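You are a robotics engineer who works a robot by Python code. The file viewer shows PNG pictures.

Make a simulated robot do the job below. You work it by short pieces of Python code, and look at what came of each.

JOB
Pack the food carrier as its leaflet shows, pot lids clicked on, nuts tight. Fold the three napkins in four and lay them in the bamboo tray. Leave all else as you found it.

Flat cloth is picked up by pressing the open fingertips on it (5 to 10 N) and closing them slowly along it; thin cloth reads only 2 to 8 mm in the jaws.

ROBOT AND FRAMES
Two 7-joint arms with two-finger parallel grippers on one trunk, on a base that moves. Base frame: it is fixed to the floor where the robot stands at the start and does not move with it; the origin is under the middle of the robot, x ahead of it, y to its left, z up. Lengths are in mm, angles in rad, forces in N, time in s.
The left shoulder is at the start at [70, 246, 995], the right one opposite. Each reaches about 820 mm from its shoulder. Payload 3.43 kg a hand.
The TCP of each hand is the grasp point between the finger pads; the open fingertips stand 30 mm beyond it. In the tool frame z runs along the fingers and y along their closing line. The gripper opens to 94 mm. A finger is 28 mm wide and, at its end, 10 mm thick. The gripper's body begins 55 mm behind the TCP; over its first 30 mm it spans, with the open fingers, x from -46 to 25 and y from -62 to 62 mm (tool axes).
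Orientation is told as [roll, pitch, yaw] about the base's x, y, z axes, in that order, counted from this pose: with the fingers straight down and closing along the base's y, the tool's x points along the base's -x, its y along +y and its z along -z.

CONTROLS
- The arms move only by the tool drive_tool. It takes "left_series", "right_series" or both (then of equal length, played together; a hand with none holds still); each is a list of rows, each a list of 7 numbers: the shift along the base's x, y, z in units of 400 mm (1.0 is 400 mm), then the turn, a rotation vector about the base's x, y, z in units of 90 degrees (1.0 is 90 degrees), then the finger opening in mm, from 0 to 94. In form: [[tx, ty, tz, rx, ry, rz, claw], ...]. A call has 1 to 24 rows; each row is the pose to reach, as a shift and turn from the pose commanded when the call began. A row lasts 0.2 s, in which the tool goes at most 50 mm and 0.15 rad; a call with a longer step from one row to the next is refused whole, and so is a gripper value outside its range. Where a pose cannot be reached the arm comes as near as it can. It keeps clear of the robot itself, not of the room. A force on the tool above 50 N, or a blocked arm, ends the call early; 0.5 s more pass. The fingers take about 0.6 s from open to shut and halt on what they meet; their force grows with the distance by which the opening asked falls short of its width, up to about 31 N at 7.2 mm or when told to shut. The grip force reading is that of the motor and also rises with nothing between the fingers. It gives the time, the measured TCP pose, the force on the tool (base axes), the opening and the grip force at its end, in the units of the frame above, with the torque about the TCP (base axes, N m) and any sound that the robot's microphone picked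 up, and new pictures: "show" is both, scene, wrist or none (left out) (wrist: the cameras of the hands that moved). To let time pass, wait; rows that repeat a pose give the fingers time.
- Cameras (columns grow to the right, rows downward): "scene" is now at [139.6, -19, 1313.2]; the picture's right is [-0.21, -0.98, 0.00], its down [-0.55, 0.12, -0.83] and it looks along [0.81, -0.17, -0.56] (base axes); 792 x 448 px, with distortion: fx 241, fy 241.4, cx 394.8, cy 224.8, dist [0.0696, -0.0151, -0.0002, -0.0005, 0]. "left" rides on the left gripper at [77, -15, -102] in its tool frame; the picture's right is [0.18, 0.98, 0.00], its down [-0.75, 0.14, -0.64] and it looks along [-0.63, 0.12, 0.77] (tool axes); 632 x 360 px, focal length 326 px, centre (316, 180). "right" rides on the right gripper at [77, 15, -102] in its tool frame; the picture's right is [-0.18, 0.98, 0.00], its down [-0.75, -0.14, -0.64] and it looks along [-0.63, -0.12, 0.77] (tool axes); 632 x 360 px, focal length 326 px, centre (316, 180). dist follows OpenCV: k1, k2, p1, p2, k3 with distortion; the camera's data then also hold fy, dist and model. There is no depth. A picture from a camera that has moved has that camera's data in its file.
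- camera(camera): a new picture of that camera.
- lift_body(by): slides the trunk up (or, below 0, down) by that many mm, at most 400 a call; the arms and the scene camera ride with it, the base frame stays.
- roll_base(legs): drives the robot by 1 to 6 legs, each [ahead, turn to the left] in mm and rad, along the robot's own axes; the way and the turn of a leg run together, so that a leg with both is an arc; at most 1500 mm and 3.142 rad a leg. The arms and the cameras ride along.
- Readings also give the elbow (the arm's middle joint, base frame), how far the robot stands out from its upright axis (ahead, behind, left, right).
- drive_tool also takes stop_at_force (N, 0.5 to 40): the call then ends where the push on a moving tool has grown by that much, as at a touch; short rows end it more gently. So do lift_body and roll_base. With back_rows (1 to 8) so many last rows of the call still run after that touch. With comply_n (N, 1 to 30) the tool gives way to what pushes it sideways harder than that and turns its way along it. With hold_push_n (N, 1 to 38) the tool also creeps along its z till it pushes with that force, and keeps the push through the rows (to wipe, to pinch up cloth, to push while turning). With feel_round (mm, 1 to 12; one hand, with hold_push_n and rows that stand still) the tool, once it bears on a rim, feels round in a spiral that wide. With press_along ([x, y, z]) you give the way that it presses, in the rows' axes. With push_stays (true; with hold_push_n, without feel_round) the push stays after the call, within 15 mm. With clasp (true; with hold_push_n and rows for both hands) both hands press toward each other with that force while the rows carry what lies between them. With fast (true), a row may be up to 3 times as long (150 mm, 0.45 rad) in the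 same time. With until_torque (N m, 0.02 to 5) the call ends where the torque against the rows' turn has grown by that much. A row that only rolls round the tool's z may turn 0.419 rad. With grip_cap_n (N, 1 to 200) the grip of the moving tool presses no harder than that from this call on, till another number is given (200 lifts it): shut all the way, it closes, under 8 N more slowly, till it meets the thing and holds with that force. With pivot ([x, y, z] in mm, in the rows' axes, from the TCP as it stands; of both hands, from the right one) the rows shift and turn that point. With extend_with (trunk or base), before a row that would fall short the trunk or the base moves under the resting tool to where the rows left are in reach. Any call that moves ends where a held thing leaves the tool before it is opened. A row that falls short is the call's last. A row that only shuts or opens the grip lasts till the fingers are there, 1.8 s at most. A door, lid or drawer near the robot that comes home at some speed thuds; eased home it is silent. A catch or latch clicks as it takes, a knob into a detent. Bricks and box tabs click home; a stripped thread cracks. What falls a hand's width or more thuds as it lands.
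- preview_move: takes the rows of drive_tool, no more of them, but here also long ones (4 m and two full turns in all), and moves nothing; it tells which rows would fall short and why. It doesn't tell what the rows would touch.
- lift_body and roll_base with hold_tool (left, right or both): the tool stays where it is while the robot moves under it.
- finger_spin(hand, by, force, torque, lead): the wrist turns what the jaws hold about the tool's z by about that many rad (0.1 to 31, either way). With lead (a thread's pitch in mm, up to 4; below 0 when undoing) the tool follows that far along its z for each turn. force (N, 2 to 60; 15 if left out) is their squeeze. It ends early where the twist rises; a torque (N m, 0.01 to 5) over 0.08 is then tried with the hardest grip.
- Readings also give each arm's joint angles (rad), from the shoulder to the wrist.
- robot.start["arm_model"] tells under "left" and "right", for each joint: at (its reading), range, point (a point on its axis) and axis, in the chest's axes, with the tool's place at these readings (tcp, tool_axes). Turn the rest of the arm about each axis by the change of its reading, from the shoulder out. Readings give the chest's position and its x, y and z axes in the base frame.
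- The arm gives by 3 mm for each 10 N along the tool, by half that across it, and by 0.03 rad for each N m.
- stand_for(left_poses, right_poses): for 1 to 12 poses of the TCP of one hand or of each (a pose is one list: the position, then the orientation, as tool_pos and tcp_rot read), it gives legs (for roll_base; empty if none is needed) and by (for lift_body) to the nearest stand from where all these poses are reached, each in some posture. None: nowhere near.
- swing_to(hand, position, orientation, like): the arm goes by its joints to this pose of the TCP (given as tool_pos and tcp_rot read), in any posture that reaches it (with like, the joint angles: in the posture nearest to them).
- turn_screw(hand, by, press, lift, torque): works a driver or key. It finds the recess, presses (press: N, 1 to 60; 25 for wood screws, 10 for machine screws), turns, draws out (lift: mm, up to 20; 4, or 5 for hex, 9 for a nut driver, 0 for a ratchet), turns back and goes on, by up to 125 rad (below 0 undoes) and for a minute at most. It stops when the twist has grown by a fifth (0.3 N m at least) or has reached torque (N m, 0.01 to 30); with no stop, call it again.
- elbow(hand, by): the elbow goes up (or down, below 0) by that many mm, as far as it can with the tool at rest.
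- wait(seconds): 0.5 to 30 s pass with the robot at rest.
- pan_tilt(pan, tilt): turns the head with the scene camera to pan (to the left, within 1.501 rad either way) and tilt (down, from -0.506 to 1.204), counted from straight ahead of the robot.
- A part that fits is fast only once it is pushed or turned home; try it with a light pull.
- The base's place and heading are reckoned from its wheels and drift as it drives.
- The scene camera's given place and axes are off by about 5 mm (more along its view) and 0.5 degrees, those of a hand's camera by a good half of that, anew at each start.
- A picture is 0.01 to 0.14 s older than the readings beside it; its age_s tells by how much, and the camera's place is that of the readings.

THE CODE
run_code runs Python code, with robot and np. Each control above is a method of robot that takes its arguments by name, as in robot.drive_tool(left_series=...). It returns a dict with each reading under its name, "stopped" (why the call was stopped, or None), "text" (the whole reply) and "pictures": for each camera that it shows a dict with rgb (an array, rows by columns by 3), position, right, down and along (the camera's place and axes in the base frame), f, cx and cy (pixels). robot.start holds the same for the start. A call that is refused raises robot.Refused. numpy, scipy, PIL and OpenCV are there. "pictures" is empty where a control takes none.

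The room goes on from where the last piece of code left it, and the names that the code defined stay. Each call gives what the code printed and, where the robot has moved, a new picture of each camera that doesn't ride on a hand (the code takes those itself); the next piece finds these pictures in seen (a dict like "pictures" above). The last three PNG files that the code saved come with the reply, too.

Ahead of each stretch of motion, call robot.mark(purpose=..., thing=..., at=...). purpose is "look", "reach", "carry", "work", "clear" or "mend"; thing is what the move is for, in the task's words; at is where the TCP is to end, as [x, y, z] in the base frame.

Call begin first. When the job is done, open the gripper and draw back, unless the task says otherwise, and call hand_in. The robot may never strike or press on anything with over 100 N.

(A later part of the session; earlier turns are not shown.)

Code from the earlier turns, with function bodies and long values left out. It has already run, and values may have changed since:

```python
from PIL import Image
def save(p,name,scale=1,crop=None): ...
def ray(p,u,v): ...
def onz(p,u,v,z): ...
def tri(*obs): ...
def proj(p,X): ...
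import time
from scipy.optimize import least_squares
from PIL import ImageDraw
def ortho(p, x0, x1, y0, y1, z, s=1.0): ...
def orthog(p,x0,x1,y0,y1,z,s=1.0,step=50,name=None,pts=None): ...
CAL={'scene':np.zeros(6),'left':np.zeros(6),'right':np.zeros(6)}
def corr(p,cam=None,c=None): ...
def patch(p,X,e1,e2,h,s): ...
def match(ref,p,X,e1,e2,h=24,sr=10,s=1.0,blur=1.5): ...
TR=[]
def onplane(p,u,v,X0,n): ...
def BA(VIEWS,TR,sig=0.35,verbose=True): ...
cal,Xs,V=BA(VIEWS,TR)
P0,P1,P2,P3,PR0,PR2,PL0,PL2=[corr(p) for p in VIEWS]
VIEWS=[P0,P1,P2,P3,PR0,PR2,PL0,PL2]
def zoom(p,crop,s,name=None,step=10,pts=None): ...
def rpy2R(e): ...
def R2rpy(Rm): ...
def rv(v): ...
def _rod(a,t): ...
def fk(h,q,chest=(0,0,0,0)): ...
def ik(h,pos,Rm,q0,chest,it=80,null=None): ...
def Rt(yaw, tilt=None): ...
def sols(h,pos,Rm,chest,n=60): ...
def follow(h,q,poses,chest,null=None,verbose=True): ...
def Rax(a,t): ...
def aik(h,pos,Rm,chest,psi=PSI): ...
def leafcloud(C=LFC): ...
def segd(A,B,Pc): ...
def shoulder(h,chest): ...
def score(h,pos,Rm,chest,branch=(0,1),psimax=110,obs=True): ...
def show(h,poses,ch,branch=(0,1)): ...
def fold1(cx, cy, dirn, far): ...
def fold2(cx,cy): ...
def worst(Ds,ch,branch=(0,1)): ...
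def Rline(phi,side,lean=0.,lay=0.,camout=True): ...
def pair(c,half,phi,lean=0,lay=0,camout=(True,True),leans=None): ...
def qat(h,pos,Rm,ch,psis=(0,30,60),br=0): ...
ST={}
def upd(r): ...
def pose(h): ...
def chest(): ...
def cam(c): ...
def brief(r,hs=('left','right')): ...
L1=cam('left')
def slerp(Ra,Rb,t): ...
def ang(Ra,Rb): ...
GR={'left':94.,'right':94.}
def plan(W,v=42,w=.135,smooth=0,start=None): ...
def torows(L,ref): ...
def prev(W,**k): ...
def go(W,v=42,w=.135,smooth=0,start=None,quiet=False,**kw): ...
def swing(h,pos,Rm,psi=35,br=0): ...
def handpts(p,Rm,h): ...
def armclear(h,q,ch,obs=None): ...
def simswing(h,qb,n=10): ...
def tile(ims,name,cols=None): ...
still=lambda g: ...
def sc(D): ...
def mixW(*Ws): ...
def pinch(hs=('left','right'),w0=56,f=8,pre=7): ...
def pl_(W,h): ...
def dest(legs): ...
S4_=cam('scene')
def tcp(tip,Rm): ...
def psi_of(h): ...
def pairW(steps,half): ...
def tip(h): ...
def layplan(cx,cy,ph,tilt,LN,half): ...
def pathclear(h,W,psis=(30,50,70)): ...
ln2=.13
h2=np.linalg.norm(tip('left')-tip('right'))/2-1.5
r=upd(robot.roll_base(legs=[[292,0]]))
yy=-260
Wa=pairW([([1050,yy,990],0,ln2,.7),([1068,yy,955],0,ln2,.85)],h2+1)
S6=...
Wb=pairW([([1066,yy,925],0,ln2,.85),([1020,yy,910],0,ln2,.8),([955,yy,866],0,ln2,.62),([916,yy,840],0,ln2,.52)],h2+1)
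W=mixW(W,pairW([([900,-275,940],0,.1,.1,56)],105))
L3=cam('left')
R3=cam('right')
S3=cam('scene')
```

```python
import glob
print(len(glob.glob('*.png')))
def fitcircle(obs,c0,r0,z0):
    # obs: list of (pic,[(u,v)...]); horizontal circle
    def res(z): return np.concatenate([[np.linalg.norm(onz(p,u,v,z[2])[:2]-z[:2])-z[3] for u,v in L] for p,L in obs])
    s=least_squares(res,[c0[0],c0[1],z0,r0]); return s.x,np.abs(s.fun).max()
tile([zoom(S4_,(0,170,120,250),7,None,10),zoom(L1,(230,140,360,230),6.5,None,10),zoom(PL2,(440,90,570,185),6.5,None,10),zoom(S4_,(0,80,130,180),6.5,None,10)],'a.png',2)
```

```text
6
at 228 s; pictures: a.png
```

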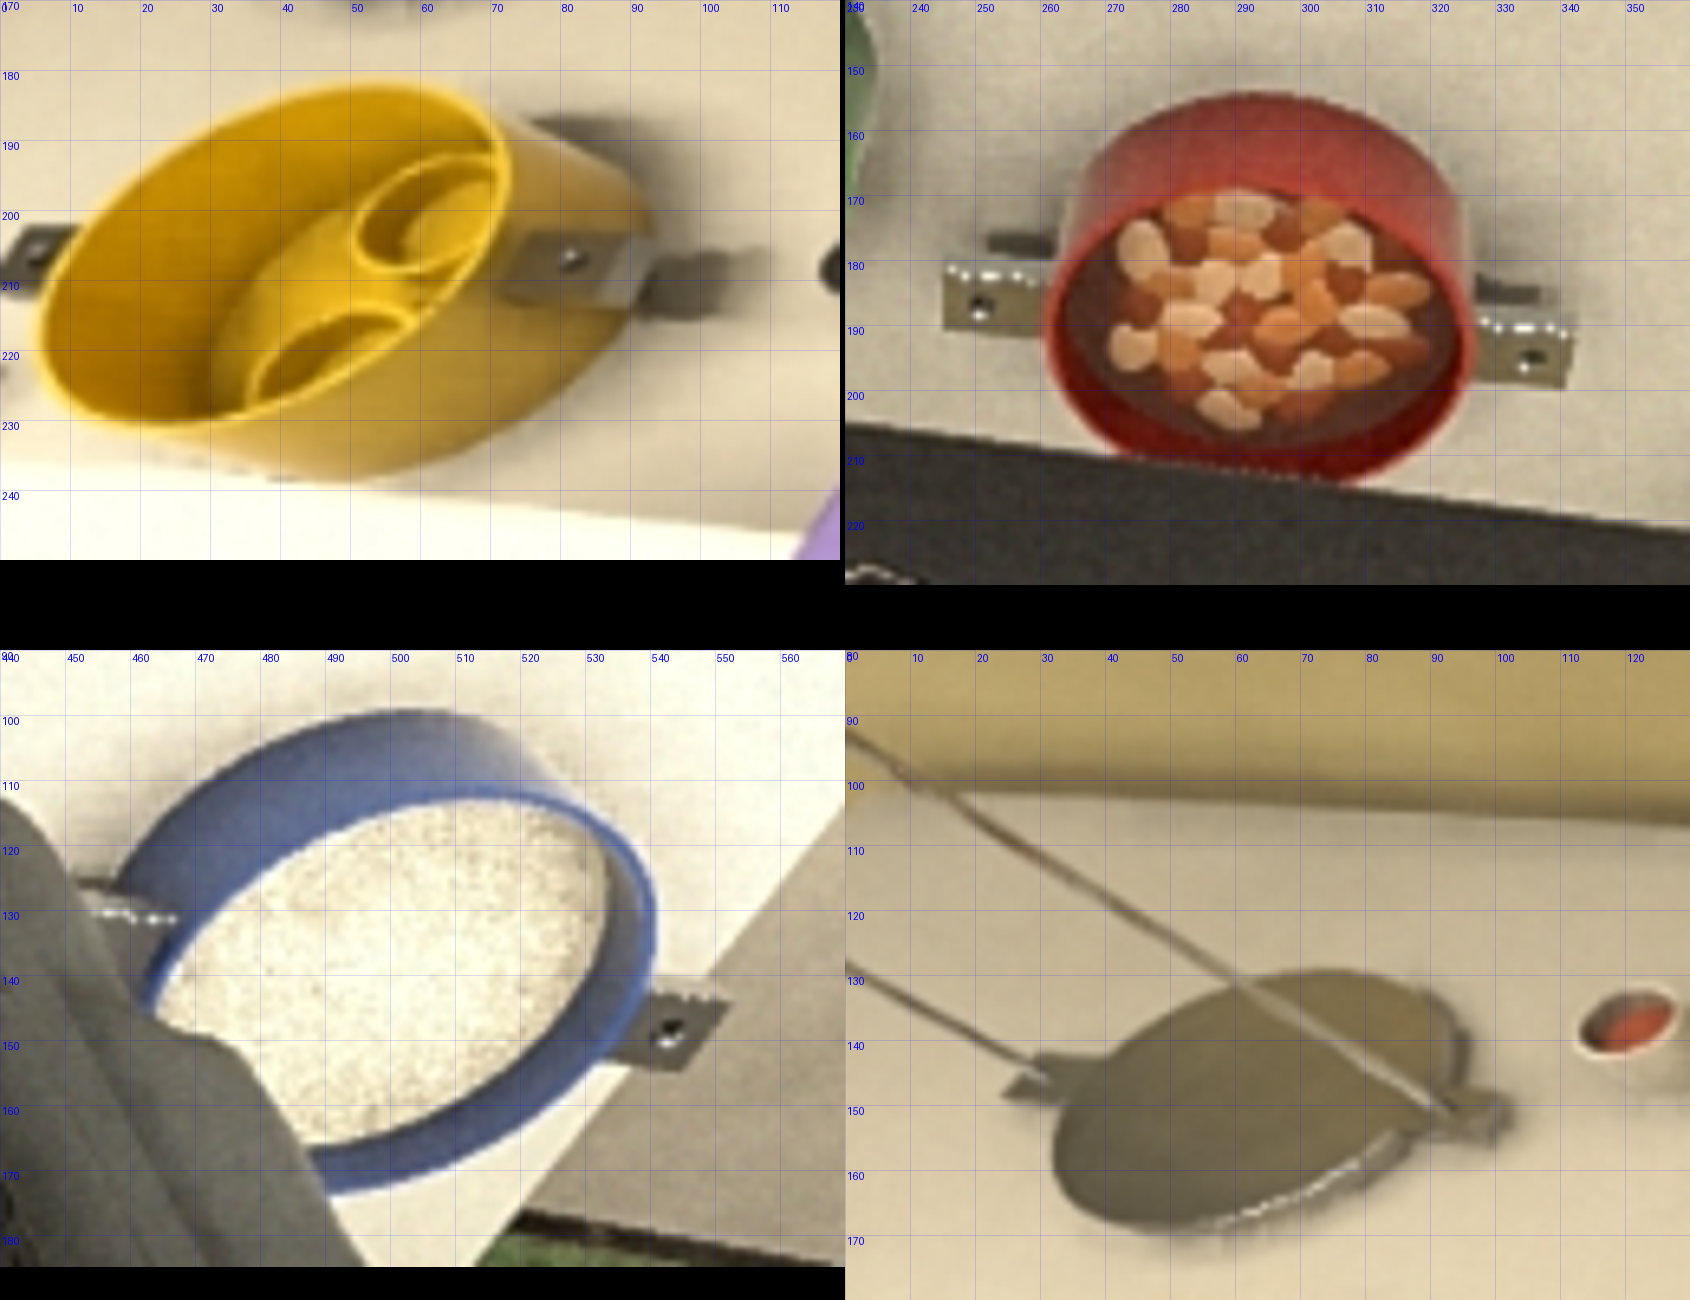

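```python
# camera-in-tool from a current picture
def camtool(p,h):
    t,Rm=pose(h); return Rm.T@(p['position']-t),Rm.T@np.stack([p['right'],p['down'],p['along']],1)
CT={'left':camtool(L3,'left'),'right':camtool(R3,'right')}
def vcam(h,t,Rm):
    a=Rm@CT[h][1]; return dict(position=np.array(t,float)+Rm@CT[h][0],right=a[:,0],down=a[:,1],along=a[:,2],f=326.3,cx=316.,cy=180.)
vr=vcam('right',[820.3,-329.9,1170.0],rpy2R([-0.386,-0.426,1.742])); vl=vcam('left',[821.0,-64.4,1168.9],rpy2R([0.403,-0.52,-1.782]))
for nm,p,u,v in [('R',vr,613,158),('R',vr,632,145),('L',vl,32,123),('L',vl,0,104),('L',vl,37,315)]:
    o,d=ray(p,u,v)
    for xx in (120,135,150):
        X=o+d*(417+xx-o[0])/d[0]; print(nm,u,v,xx,(X-[417,-202,1116.8]).round(0),end=' ')
    print()
rim=[(541,131),(512,111),(490,115),(470,132),(462,143),(490,173.5),(510,168),(530,154)]
bot=[(505,99),(490,101.5),(480,105),(465,116)]
food=[(533,130),(525,150),(505,162.5),(490,166)]
def res(z):
    f=lambda L,h,r:[np.linalg.norm(onz(PL2,u,v,h)[:2]-z[:2])-r for u,v in L]
    return f(rim,z[2],z[3])+f(bot,800,z[3])+f(food,z[4],z[3]-3)
s=least_squares(res,[604,935,850,67,830]); print(s.x,s.fun)
rim=[(260.5,190),(327,194),(292,167.5),(275,172),(315,176),(275,211),(315,211)]
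bot=[(294,154),(275,159),(315,160)]
food=[(295,209),(275,204),(315,203)]
def res(z):
    f=lambda L,h,r:[np.linalg.norm(onz(L1,u,v,h)[:2]-z[:2])-r for u,v in L]
    return f(rim,z[2],z[3])+f(bot,800,z[3])+f(food,z[4],z[3]-3)
s=least_squares(res,[965,393,850,67,830]); print(s.x,s.fun)
a,b=onz(L1,250.7,187,s.x[2]-3),onz(L1,335.7,195,s.x[2]-3); print(a,b,np.linalg.norm(a-b))
```

```text
R 613 158 120 [ 120.  175. -164.] R 613 158 135 [ 135.  150. -148.] R 613 158 150 [ 150.  124. -132.] 
R 632 145 120 [ 120.  142. -164.] R 632 145 135 [ 135.  118. -148.] R 632 145 150 [ 150.   95. -132.] 
L 32 123 120 [ 120. -181. -174.] L 32 123 135 [ 135. -155. -158.] L 32 123 150 [ 150. -129. -142.] 
L 0 104 120 [ 120. -126. -170.] L 0 104 135 [ 135. -103. -154.] L 0 104 150 [ 150.  -80. -138.] 
L 37 315 120 [ 120. -182.   68.] L 37 315 135 [ 135. -156.   70.] L 37 315 150 [ 150. -130.   71.] 
[607.96 940.35 841.09  68.03 825.22] [ 0.47 -1.32  2.08 -1.43  0.99  0.74 -0.3  -0.18  0.34 -0.65  0.29  0.   -1.87  2.84 -0.1  -1.9 ]
[969.73 397.23 846.44  66.32 827.55] [ 0.76  1.92  1.33 -0.66 -2.2  -0.98  0.02 -0.26 -0.66  0.86 -0.34  1.27 -1.04]
[971.18 309.97 843.44] [959.12 483.13 843.44] 173.57429562987548
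at 228 s; pictures: none, as the robot has not moved
```

```python
robot.mark(purpose='reach',thing='blue tin',at=[540,940,1200])
r=upd(robot.lift_body(by=140)); brief(r); print(ST['trunk travel left (down, up)'])
W={'left':[([775,40,1205],Rt(-1.57),40)],'right':[([820,-430,1215],Rt(1.57),94)]}
if prev(W): go(W)
print(ST['stands out'])
```

```text
t 229.8 stopped: None
  left [897.2, -167.1, 1109.4] [0.096, -0.101, -1.585] F [-0.2, 1.0, -0.4] T [-0.15, -0.03, -0.02] w 55.9 g 0.1 
     q [2.149, 0.384, 1.054, 1.785, -0.77, -1.29, -0.044] E [726.1, 134.0, 1398.0]
  right [897.2, -382.7, 1108.7] [-0.1, -0.099, 1.583] F [-0.6, -0.8, 0.0] T [0.12, -0.08, 0.01] w 56.4 g 0.1 
     q [2.482, 0.712, 0.63, 2.004, -0.728, -1.164, -0.389] E [658.0, -620.0, 1426.0]
[-838.0, 2.0]
preview 7 rows: every row is in reach
t 232.8 stopped: None
  left [773.7, 41.1, 1205.9] [0.005, 0.003, -1.572] F [0.1, 0.0, 0.0] T [-0.01, 0.01, 0.0] w 39.7 g 0.1 
     q [2.677, 1.143, 0.876, 2.276, -0.422, -1.936, 0.023] E [562.0, 301.0, 1375.0]
  right [818.8, -428.7, 1216.2] [-0.002, 0.002, 1.569] F [0.6, -0.4, -0.1] T [0.07, 0.08, 0.0] w 94.0 g 0.0 
     q [2.803, 0.932, 0.679, 2.131, -0.396, -1.751, -0.166] E [583.0, -667.0, 1427.0]
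  > left joints allow a turn about the tool's z of: [3.316, -3.142]
  > right joints allow a turn about the tool's z of: [3.316, -3.84]
[460.0, 270.0, 580.0, 550.0]
at 233 s; pictures: scene
```

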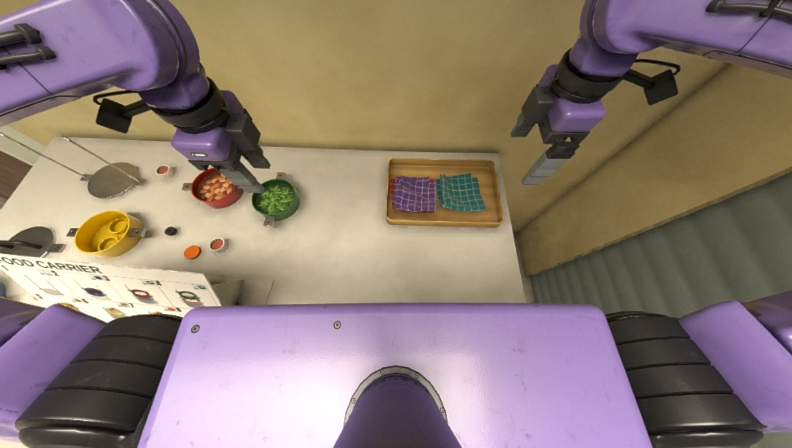

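```python
S10=cam('scene')
r=upd(robot.roll_base(legs=[[-230,0],[0,1.545],[885,0],[0,-1.59]])); brief(r); print(ST['robot x, y, heading'],chest())
S11=cam('scene'); L11=cam('left'); R11=cam('right')
save(L11,'l.png',2); save(R11,'r.png',2); save(S11,'s.png',2)
```

```text
t 246.5 stopped: None
  left [591.1, 877.0, 1205.6] [0.003, 0.002, -1.684] F [0.4, 0.1, 0.2] T [-0.01, 0.07, 0.04] w 39.7 g 0.0 
     q [2.679, 1.145, 0.874, 2.278, -0.422, -1.934, 0.019] E [409.0, 1159.0, 1375.0]
  right [585.0, 404.7, 1216.1] [-0.002, 0.002, 1.452] F [0.1, -0.5, 0.3] T [0.07, 0.0, 0.0] w 94.0 g 0.1 
     q [2.806, 0.93, 0.674, 2.129, -0.394, -1.749, -0.162] E [324.0, 194.0, 1428.0]
[215.7, 673.5, -0.093] (214.0, 674.1, 1257.8, -0.09233486684737506)
at 247 s; pictures: scene, l.png, r.png, s.png
```

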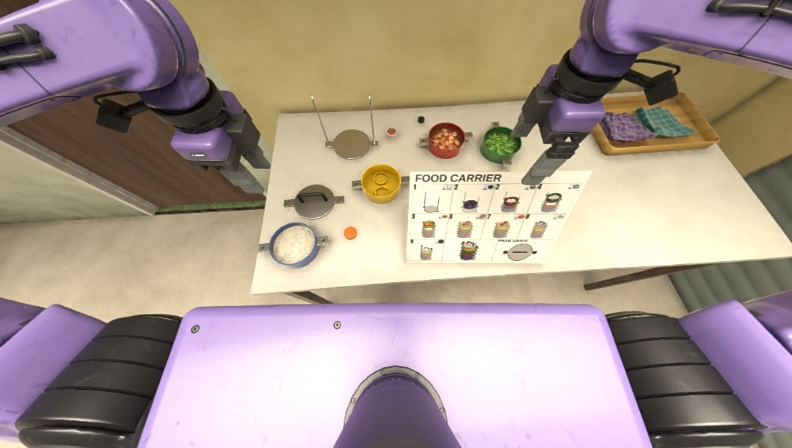

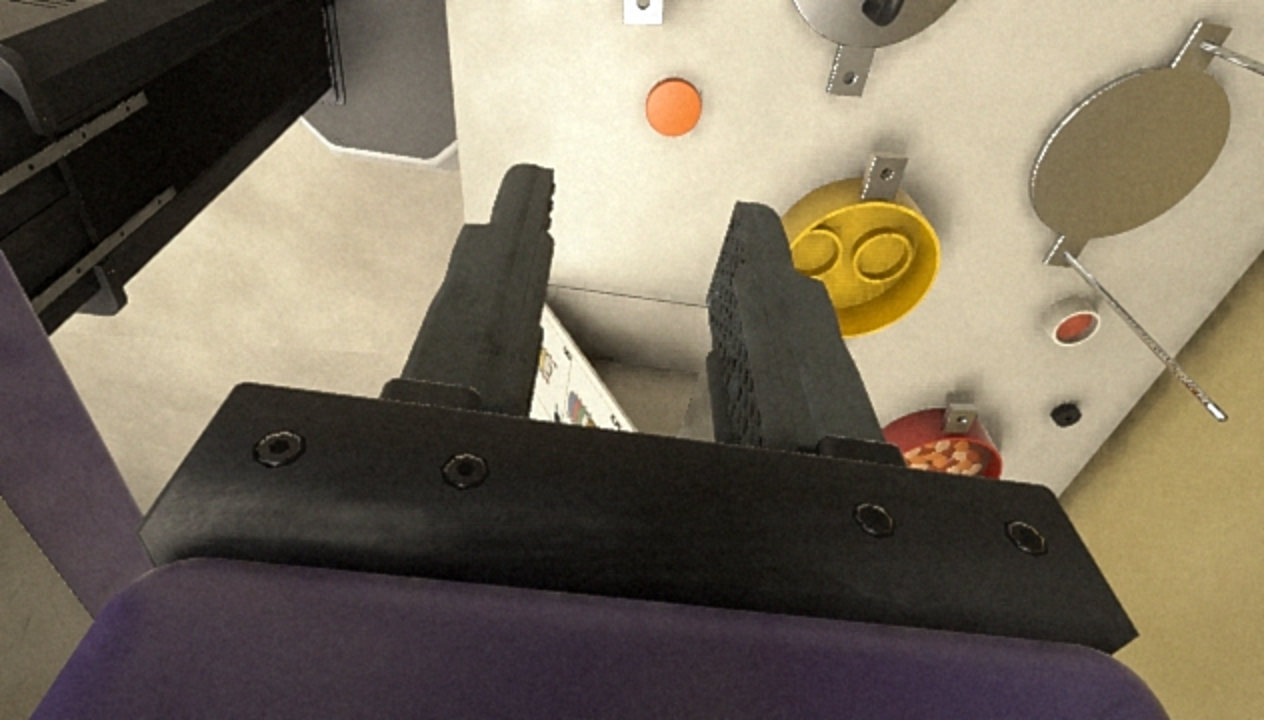

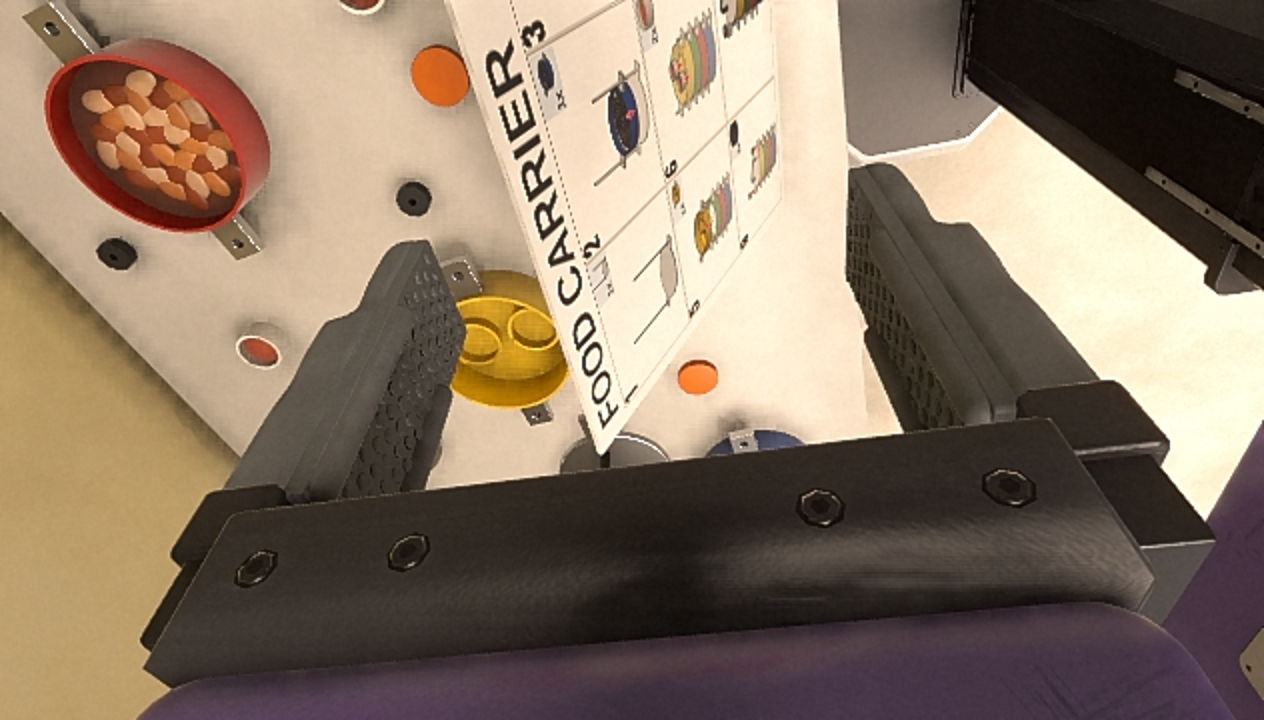

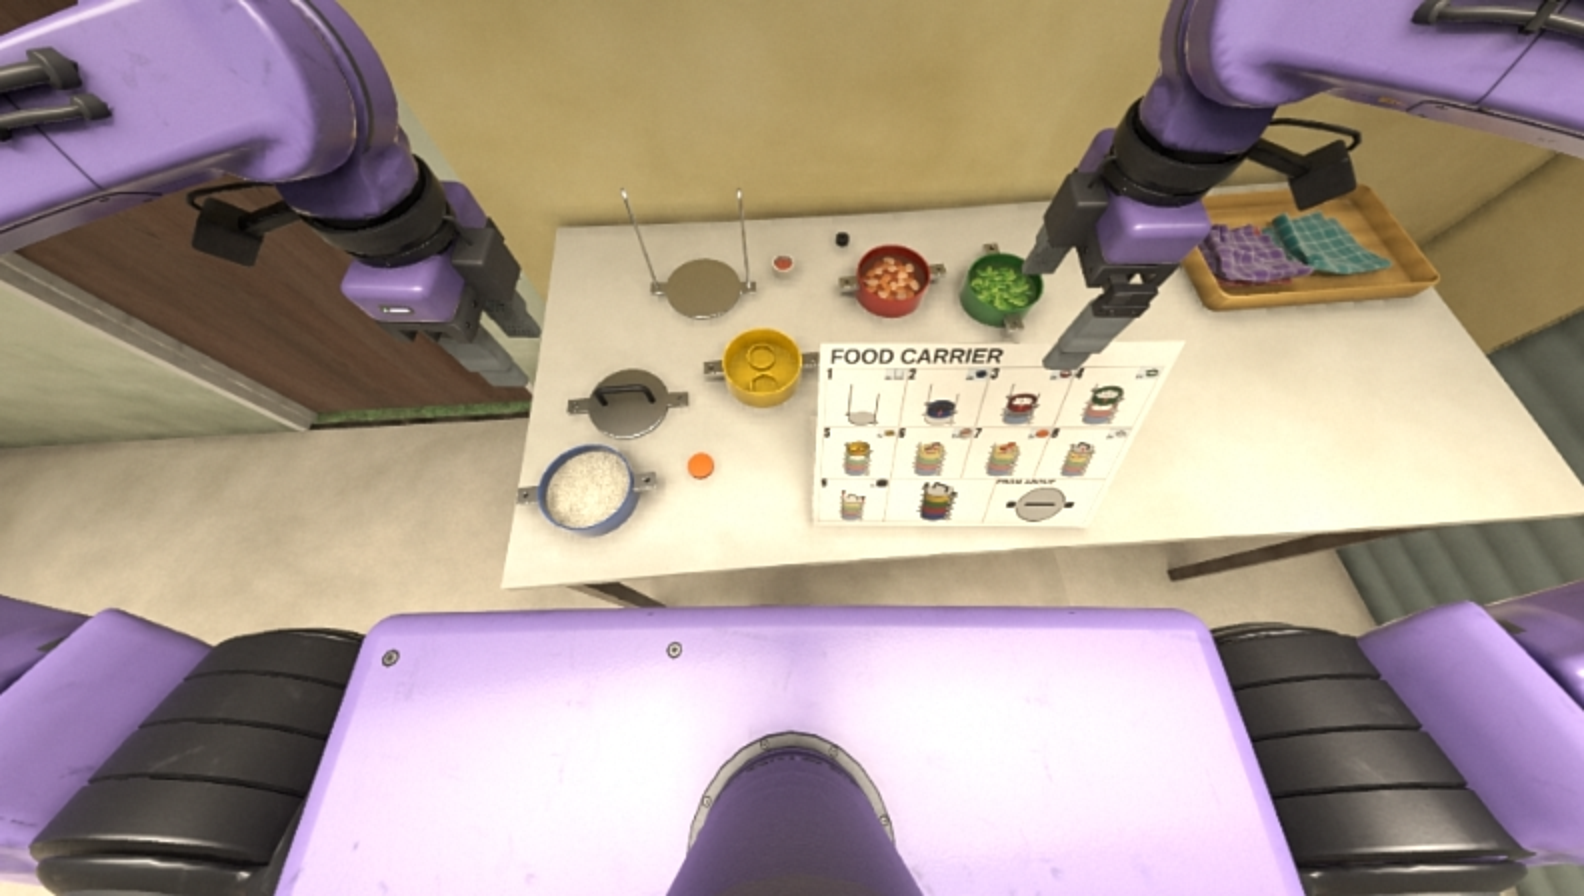

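```python
def spots(items,name,h=12,s=12,cols=6):
    ims=[]
    for lab,p,u,v in items:
        u0,v0=int(round(u))-h,int(round(v))-h
        im=Image.fromarray(p['rgb']).crop((u0,v0,u0+2*h,v0+2*h)).resize((2*h*s,2*h*s),Image.BICUBIC); d=ImageDraw.Draw(im,'RGBA')
        st=5 if h<=16 else 10
        for k in range(2*h):
            if (u0+k)%st==0: d.line([(k*s,0),(k*s,im.height)],fill=(0,120,255,50)); d.text((k*s+1,0),str(u0+k),fill=(0,90,255,255))
            if (v0+k)%st==0: d.line([(0,k*s),(im.width,k*s)],fill=(0,120,255,50)); d.text((0,k*s),str(v0+k),fill=(0,90,255,255))
        a,b=(u-u0)*s,(v-v0)*s; d.line([(a-4,b),(a+4,b)],fill=(255,0,255,255)); d.line([(a,b-4),(a,b+4)],fill=(255,0,255,255))
        d.text((30,im.height-12),lab,fill=(255,0,0,255)); ims.append(im)
    tile(ims,name,cols)
PT={'yelL':[(L11,443.5,87),(R11,269.5,207.5),(S11,356.5,184)],'yelR':[(R11,229,137.5),(S11,405,179.5)],
'redL':[(L11,480.5,210),(R11,119,122),(S11,424,142.5)],'redR':[(R11,26,14),(S11,469.5,135)],
'bluR':[(L11,322,1.5),(R11,372.5,222),(S11,324,240.5)],'bluL':[(S11,263.5,247.5)],
'covR':[(L11,425,39),(S11,340.5,199.5)],'covL':[(S11,288,203.5)],
'lid1':[(L11,337,54),(R11,349,189),(S11,350.5,232.5)],'nut1':[(L11,533.5,208),(R11,57,128),(S11,421,118.5)],
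'pot1':[(L11,538.5,164.5),(R11,129,176),(S11,391.5,131)],'rodR':[(L11,612.5,210),(S11,369.5,94.5)],'rodL':[(S11,311.5,94.5)],'ftL':[(L11,602,23),(S11,328,144)],'ftR':[(L11,533,127),(S11,374,143.5)]}
spots([(k,p,u,v) for k in PT for p,u,v in PT[k]],'a.png',h=11,s=10,cols=7)
```

```text
at 247 s; pictures: a.png
```

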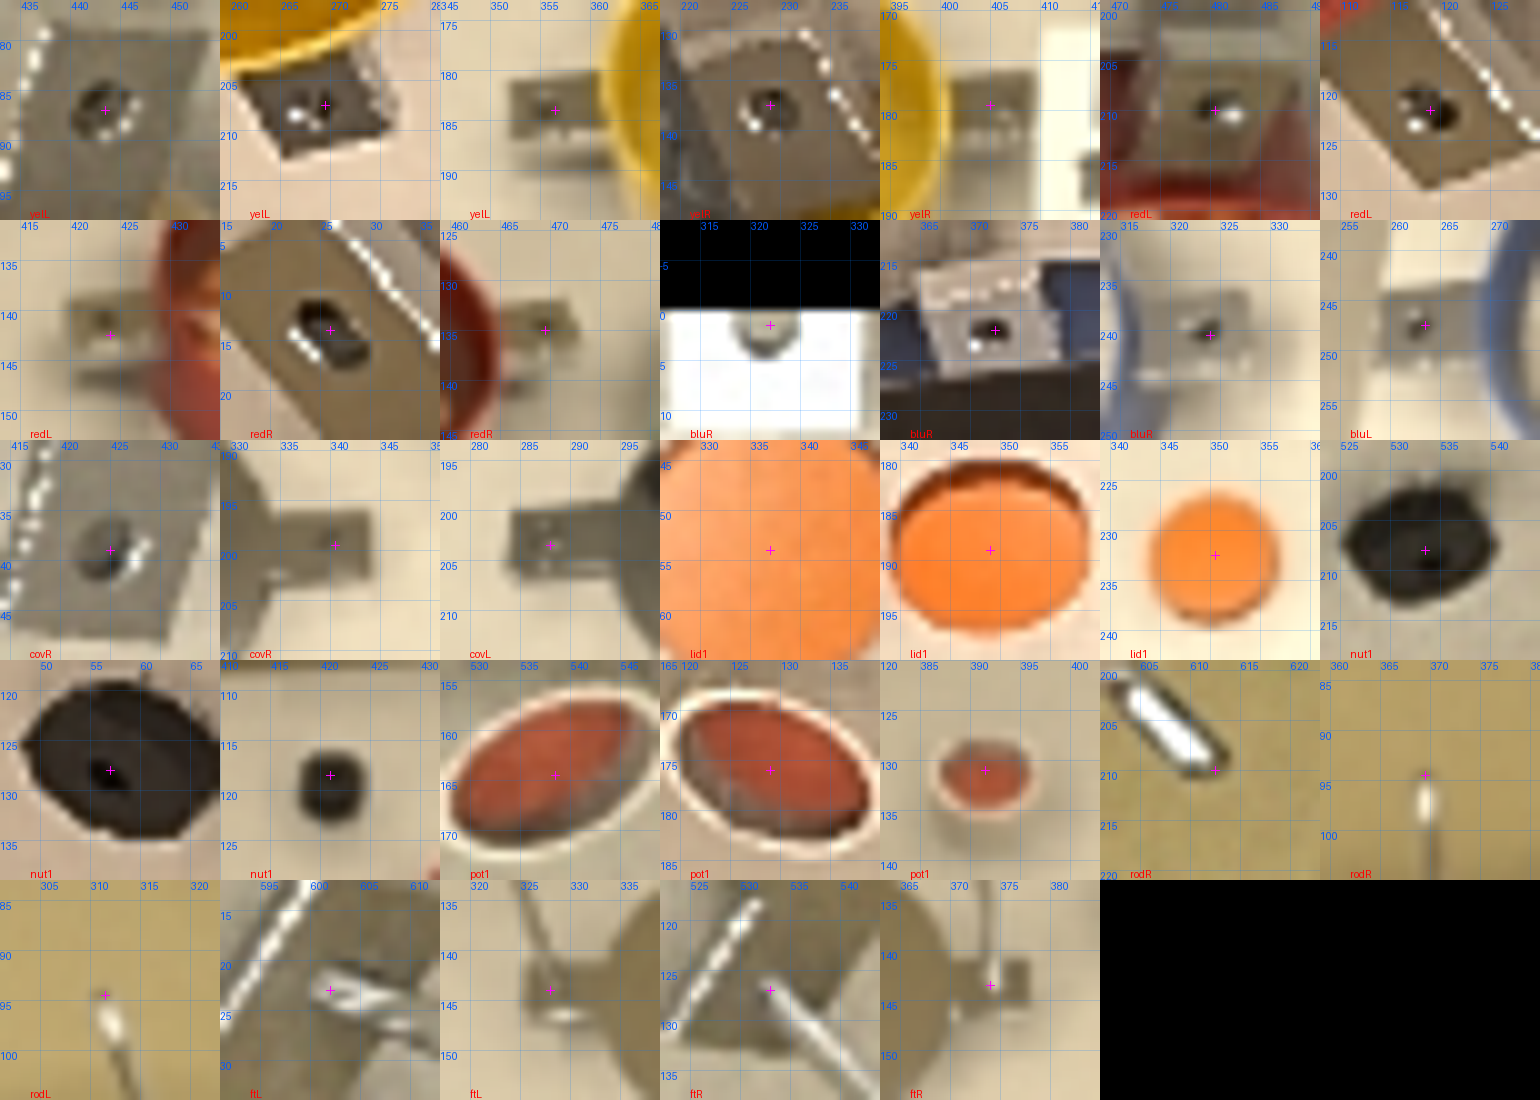

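```python
PT={'yelL':[(L11,443.5,87),(R11,268.4,207.7),(S11,355.4,183.4)],'yelR':[(R11,229,137.7),(S11,405.3,179.2)],
'redL':[(L11,480.7,209.9),(R11,118.7,121.9),(S11,423.3,141.4)],'redR':[(R11,26,14.4),(S11,468.3,134.3)],
'bluR':[(L11,321.5,1.3),(R11,371.8,222.1),(S11,323.5,240)],
'covR':[(L11,424.9,39),(S11,340.2,199.2)],
'lid1':[(L11,337,54),(R11,349,189.8),(S11,350.4,232.6)],'nut1':[(L11,533.6,208.8),(R11,57,128.4),(S11,421,118.6)],
'pot1':[(L11,538.7,164.6),(R11,129.4,176.1),(S11,391.5,131.5)],'rodR':[(L11,612.6,209.6),(S11,369.5,94.3)],'ftL':[(L11,601.5,23),(S11,328,144)],'ftR':[(L11,532.5,126.7),(S11,374,144)]}
for k in PT: print(k,*tri(*PT[k]))
V2=VIEWS+[S11,L11,R11]; ix={id(S11):8,id(L11):9,id(R11):10}
TR2=[(X,o) for X,(x,o) in zip(Xs,TR)]+[(tri(*PT[k])[0],[(ix[id(p)],np.array([u,v],float)) for p,u,v in PT[k]]) for k in PT]
cal2,Xs2,Vc=BA(V2,TR2)
for k,X in zip(PT,Xs2[len(TR):]): print(k,X)
```

```text
yelL [794.96 752.56 840.31] [1.4, 0.6, 0.9]
yelR [800.76 579.42 832.97] [1.1, 1.1]
redL [958.71 493.96 837.66] [1.4, 1.6, 0.3]
redR [979.04 317.88 830.78] [1.1, 1.1]
bluR [599.08 856.65 840.26] [0.8, 0.7, 0.1]
covR [756.01 811.15 810.18] [0.6, 0.6]
lid1 [629.   779.89 808.71] [0.6, 0.5, 0.6]
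nut1 [1092.96  481.14  814.3 ] [3.5, 1.5, 2.1]
pot1 [1030.76  606.61  824.01] [1.2, 1.1, 0.2]
rodR [ 991.1   676.11 1014.74] [1.8, 1.8]
ftL [995.78 851.99 817.86] [0.4, 0.4]
ftR [987.34 678.71 811.21] [0.3, 0.3]
rms 0.4798972544679093
scene [ -4.33   6.09   4.4   -2.47   0.94 -10.38] [1.27 1.38 1.44 0.86 1.12 1.21]
left [-9.19 -1.55 -0.14 -0.97  4.76 -3.06] [3.86 2.83 2.37 1.49 1.88 1.77]
right [ 1.94  1.73 -8.78  0.17 -0.16 -1.77] [2.3  2.14 1.87 1.27 1.48 1.49]
[[-0.36 -0.15 -0.35  0.07  0.22 -0.08]
 [-0.09  0.09  0.39  0.06 -0.01 -0.02]
 [ 0.05  0.04  0.02 -0.04 -0.07 -0.31]
 [ 0.43  0.05 -0.34 -0.17 -0.18  0.35]
 [ 0.27 -0.42 -0.26  0.26 -0.08  0.08]
 [ 0.15  0.24 -0.76 -0.2   0.02 -0.16]
 [-0.16  0.36 -0.02  0.14  0.06  0.02]
 [-0.72 -1.21  0.27 -0.25  0.19 -0.04]
 [-0.11  0.08  0.37  0.04  0.06  0.03]
 [-0.66  0.42 -0.28  0.03  0.02 -0.1 ]
 [ 0.05  0.61 -0.47 -0.05  0.05  0.01]]
yelL [794.99 752.11 840.37]
yelR [799.57 578.92 833.13]
redL [958.86 493.74 839.28]
redR [975.89 318.25 832.71]
bluR [599.06 856.19 840.23]
covR [756.91 810.62 809.19]
lid1 [629.19 779.51 808.95]
nut1 [1092.52  480.86  815.46]
pot1 [1030.93  606.46  824.96]
rodR [ 993.17  675.44 1013.82]
ftL [998.51 851.62 815.99]
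ftR [989.6  677.72 810.8 ]
at 247 s; pictures: none, as the robot has not moved
```

```python
CAL.update(cal2); S11,L11,R11=[corr(p) for p in (S11,L11,R11)]
CT={'left':camtool(L11,'left'),'right':camtool(R11,'right')}
a=onz(S11,262.8,247.5,840); b=onz(S11,323.5,240,840); print(a,b,np.linalg.norm(a-b))
def axis_phi(a,b): d=a-b; return np.arctan2(-d[0],d[1])
cB=(a+b)/2; phB=axis_phi(a,b); print(cB,phB)
# leaflet in the present frame
print(onz(S11,406.5,264,800),onz(S11,543,263.5,800),tri((S11,409.5,171.5),(R11,302,227)))
fw=lambda ph:np.array([np.cos(ph),np.sin(ph),0.])
gB=cB-65.5*fw(phB); RB=Rt(-np.pi/2+phB)
robot.mark(purpose='reach',thing='blue tin',at=[float(gB[0]),float(gB[1]),861])
W={'left':[([gB[0],gB[1],935],RB,30)]}
if prev(mixW(W,{'left':[([gB[0],gB[1],861],RB,30)]})): go(W)
L12=cam('left'); save(L12,'l.png',2)
```

```text
[ 593.17 1033.71  840.  ] [599.21 856.53 840.  ] 177.28614647237495
[596.19 945.12 840.  ] 0.03408075551501056
[509.33 608.22 800.  ] [472.53 189.81 800.  ] (array([ 662.18,  595.21, 1065.13]), [1.9, 1.9])
preview 9 rows: left hand would fall short: row 5, 6 (row 5: joint 4 at its end (1 is at the shoulder); short by 41.0 mm and 0.017 rad; another posture of the arm reaches the last pose; with extend_with the robot looks for a place from which the rows are in reach)
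at 247 s; pictures: scene, l.png
```

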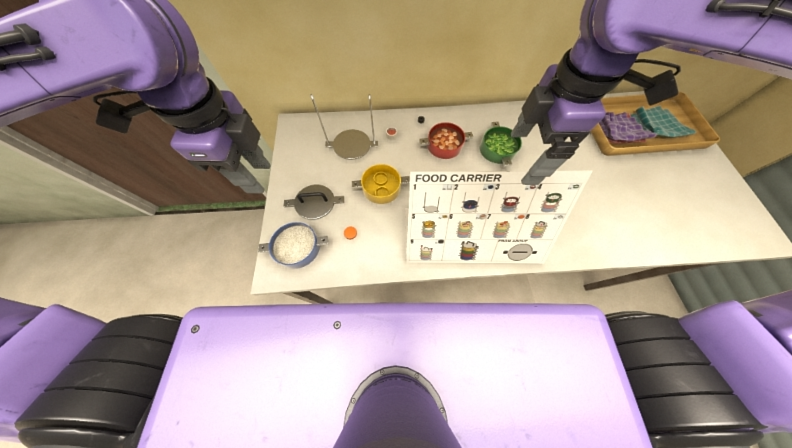

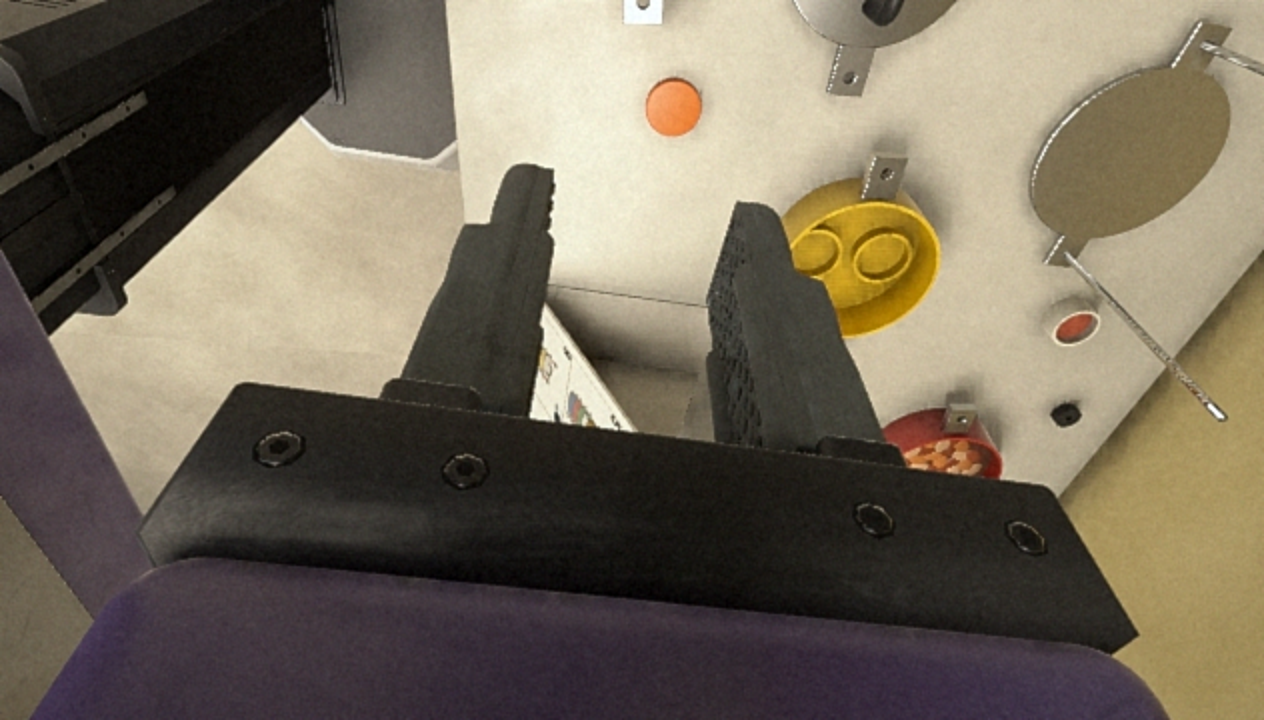

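```python
W={'left':[([595,935,1075],RB,30),([570,943,975],RB,30),([gB[0],gB[1],920],RB,30)]}
if prev(mixW(W,{'left':[([gB[0],gB[1],861],RB,30)]})): go(W,smooth=1)
L12=cam('left'); save(L12,'l.png',2)
```

```text
preview 11 rows: every row is in reach
t 249.6 stopped: None
  left [531.3, 942.0, 920.3] [0.0, -0.004, -1.536] F [0.0, 0.0, 0.1] T [0.01, 0.0, 0.03] w 29.8 g 0.0 
     q [2.215, 1.566, 0.339, 2.45, -1.634, -1.424, -0.066] E [358.0, 1199.0, 1242.0]
  > left joints allow a turn about the tool's z of: [2.967, -2.967]
at 250 s; pictures: scene, l.png
```

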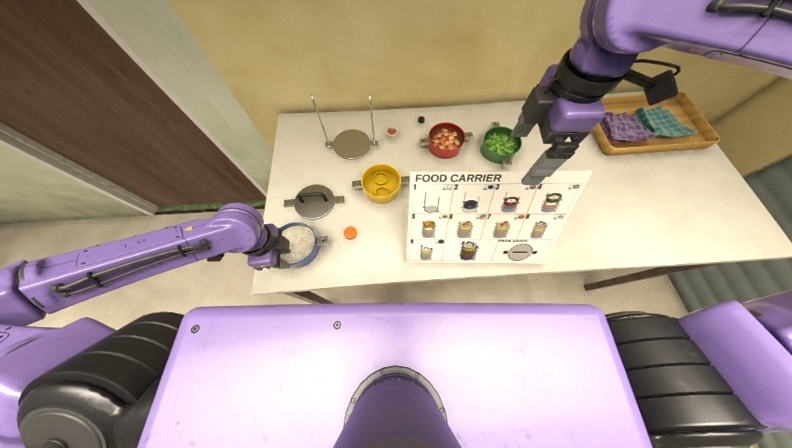

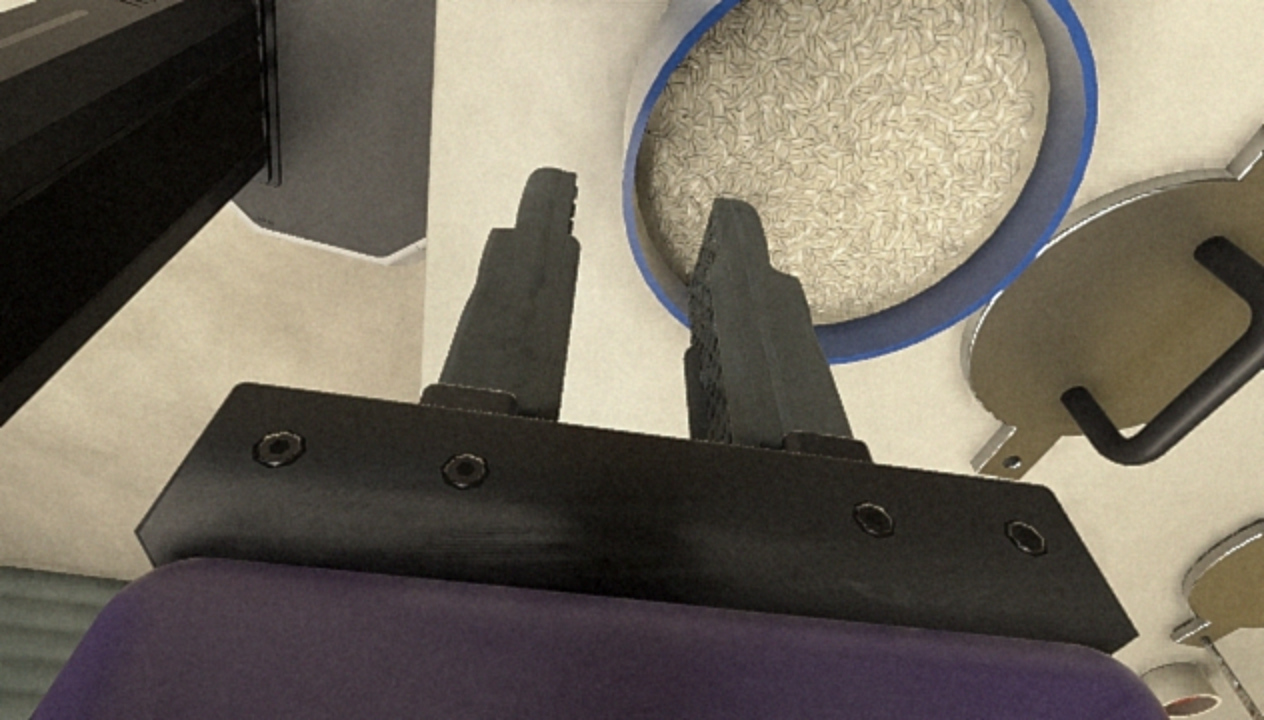

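```python
from scipy.ndimage import map_coordinates, gaussian_filter
def feat(p,kind):
    a=p['rgb'].astype(float); s=a.sum(2)+30
    if kind=='blue': return (a[...,2]-a[...,0])/s*3
    if kind=='red': return (a[...,0]-a[...,1])/s*3
    if kind=='green': return (a[...,1]-a[...,0])/s*3
    if kind=='yellow': return (a[...,1]-a[...,2])/s*3
    if kind=='orange': return (a[...,0]-a[...,2])/s*3
    if kind=='lum': return np.log(s)
    if kind=='dark': return -np.log(s)
    if kind=='l': return s/400
    if kind=='d': return -s/400
def circ(c,r,th,tilt=(0,0)):
    Rm=rv([tilt[0],tilt[1],0]); return np.array(c,float)+r*np.stack([np.cos(th),np.sin(th),0*th],1)@Rm.T
def edges(p,F,c,r,th,tilt=(0,0),rng=6,sign=1,thr=.05):
    uv=proj(p,circ(c,r,th,tilt)); t=proj(p,circ(c,r,th+.01,tilt))-proj(p,circ(c,r,th-.01,tilt)); n=np.stack([t[:,1],-t[:,0]],1); n/=np.linalg.norm(n,axis=1)[:,None]
    o=proj(p,circ(c,r*1.02,th,tilt))-uv; n*=np.sign((n*o).sum(1))[:,None]
    s=np.arange(-rng,rng+.01,.25); Pp=uv[:,None]+s[None,:,None]*n[:,None]
    H,Wd=F.shape; ok=(Pp[...,0].min(1)>1)&(Pp[...,0].max(1)<Wd-1)&(Pp[...,1].min(1)>1)&(Pp[...,1].max(1)<H-1)
    v=map_coordinates(F,[Pp[...,1]-.5,Pp[...,0]-.5],order=3,mode='nearest'); g=-sign*np.gradient(v,axis=1)*4
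    i=np.clip(g.argmax(1),1,len(s)-2); k=np.arange(len(th)); a,b,c_=g[k,i-1],g[k,i],g[k,i+1]
    off=s[i]+.25*np.clip(.5*(a-c_)/(a-2*b+c_-1e-12),-1,1); ok&=(b>thr)&(i>1)&(i<len(s)-2)
    return th[ok],(uv+off[:,None]*n)[ok],n[ok]
def fitrim(obs,c,r,tilt=(0,0),free='xyz',prior=None,rngs=(8,4,2.5),name=None,verbose=True):
    """obs: list of (pic,kind,theta array,sign,dr,dz[,thr])"""
    x=np.array(list(c)+[r]+list(tilt),float); idx=['xyzrab'.index(k) for k in free]
    Fs=[gaussian_filter(feat(o[0],o[1]),.6) for o in obs]
    def cen(x,o): return x[:3]+o[5]*rv([x[4],x[5],0])[:,2]
    for rg in rngs:
        E=[edges(o[0],F,cen(x,o),x[3]+o[4],o[2],x[4:],rg,o[3],o[6] if len(o)>6 else .05) for o,F in zip(obs,Fs)]
        def res(z):
            y=x.copy(); y[idx]=z; out=[((proj(o[0],circ(cen(y,o),y[3]+o[4],e[0],y[4:]))-e[1])*e[2]).sum(1)/.4 for o,e in zip(obs,E) if len(e[0])]
            if prior: out.append([(y['xyzrab'.index(k)]-m)/sd for k,(m,sd) in prior.items()])
            return np.concatenate(out)
        s=least_squares(res,x[idx],loss='cauchy',f_scale=1.5,x_scale=np.array([1,1,1,1,.01,.01])[idx]); x[idx]=s.x
    if verbose:
        f=res(s.x)*.4; print('fit',x[:4],'tilt',np.round(x[4:],4).tolist(),'n',len(f),'inl',(np.abs(f)<.8).sum(),'med',np.median(np.abs(f)).round(2),'sd',np.sqrt(np.diag(np.linalg.pinv(s.jac.T@s.jac))).round(3).tolist())
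    if name:
        ims=[]
        for p in {id(o[0]):o[0] for o in obs}.values():
            A=np.concatenate([proj(p,circ(cen(x,o),x[3]+o[4],np.linspace(0,6.28,72),x[4:])) for o in obs if o[0] is p]); H,Wd=p['rgb'].shape[:2]
            cr=(max(0,int(A[:,0].min())-25),max(0,int(A[:,1].min())-25),min(Wd,int(A[:,0].max())+25),min(H,int(A[:,1].max())+25))
            ims.append(zoom(p,cr,min(750/(cr[2]-cr[0]),750/(cr[3]-cr[1])),None,1000,pts=A))
        tile(ims,name)
    return x
D=lambda a,b,n=None:np.radians(np.linspace(a,b,n or int(abs(b-a)/3)+1))
x=fitrim([(L12,'blue',D(-75,45),1,0,0),(L12,'blue',D(-165,-130),1,0,0),(L12,'blue',D(130,190),-1,-2.5,0),(S11,'blue',D(-60,70),1,0,0)],[596,945,846],67,free='xyzr',name='a.png')
y=fitrim([(L12,'blue',D(-70,40),-1,0,0)],[x[0],x[1],828],x[3]-2.5,free='z',rngs=(10,5,3))
```

```text
fit [597.09 941.88 843.59  68.3 ] tilt [0.0, 0.0] n 113 inl 102 med 0.29 sd [0.208, 0.188, 0.445, 0.163]
fit [597.09 941.88 823.7   65.8 ] tilt [0.0, 0.0] n 37 inl 37 med 0.14 sd [0.085]
at 250 s; pictures: a.png
```

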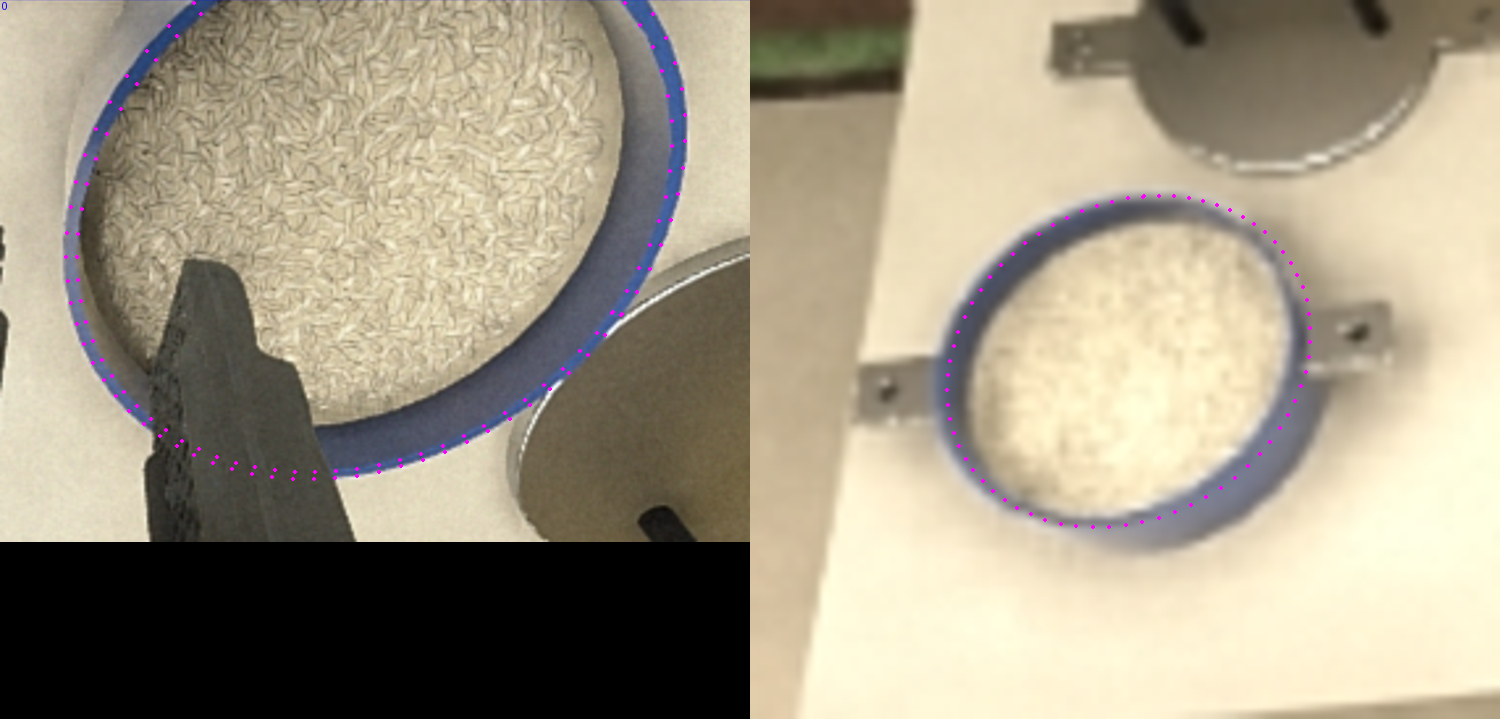

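```python
cB=np.array([597,942.5,844]); gB=cB-66*fw(phB)
go({'left':[([gB[0],gB[1],880],RB,24),([gB[0],gB[1],857],RB,24,2)]},v=25)
F0=np.array(ST['left_wrist_force']); T0=np.array(ST['left_torque'])
def close(h,steps=(12,0,0)):
    r=upd(robot.drive_tool(**{h+'_series':[still(g) for g in steps]})); GR[h]=steps[-1]; brief(r,[h]); return r
close('left')
L13=cam('left'); Pg=pose('left')
robot.mark(purpose='carry',thing='blue tin',at=[930,760,1040])
go({'left':[([gB[0],gB[1],865],RB,None,2),([gB[0]+4,gB[1],890],RB,None,2)]},v=25)
L14=cam('left'); tile([zoom(L13,(250,0,632,220),2,None,100),zoom(L14,(250,0,632,220),2,None,100)],'a.png')
```

```text
t 251.0 stopped: None
  left [530.8, 940.3, 856.9] [0.0, 0.005, -1.536] F [0.2, 0.2, 0.4] T [-0.03, 0.03, 0.05] w 23.8 g 0.1 
     q [1.972, 1.243, 0.349, 2.318, -1.845, -1.049, 0.035] E [436.0, 1173.0, 1269.0]
  > left joints allow a turn about the tool's z of: [4.189, -2.967]
t 252.2 stopped: None
  left [530.8, 940.5, 856.7] [-0.002, 0.005, -1.532] F [0.1, 0.5, 0.7] T [0.01, 0.08, 0.12] w 4.0 g 31.0 
     q [1.97, 1.241, 0.349, 2.316, -1.843, -1.049, 0.035] E [436.9, 1173.0, 1269.0]
  > left joints allow a turn about the tool's z of: [4.189, -2.967]
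t 253.5 stopped: None
  left [534.4, 940.3, 890.0] [-0.005, -0.004, -1.541] F [-0.2, 0.0, -3.8] T [-0.05, 0.21, 0.02] w 4.0 g 30.5 
     q [2.155, 1.358, 0.286, 2.382, -1.716, -1.185, -0.042] E [405.0, 1186.0, 1269.0]
  > left joints allow a turn about the tool's z of: [2.967, -2.967]
at 254 s; pictures: scene, a.png
```

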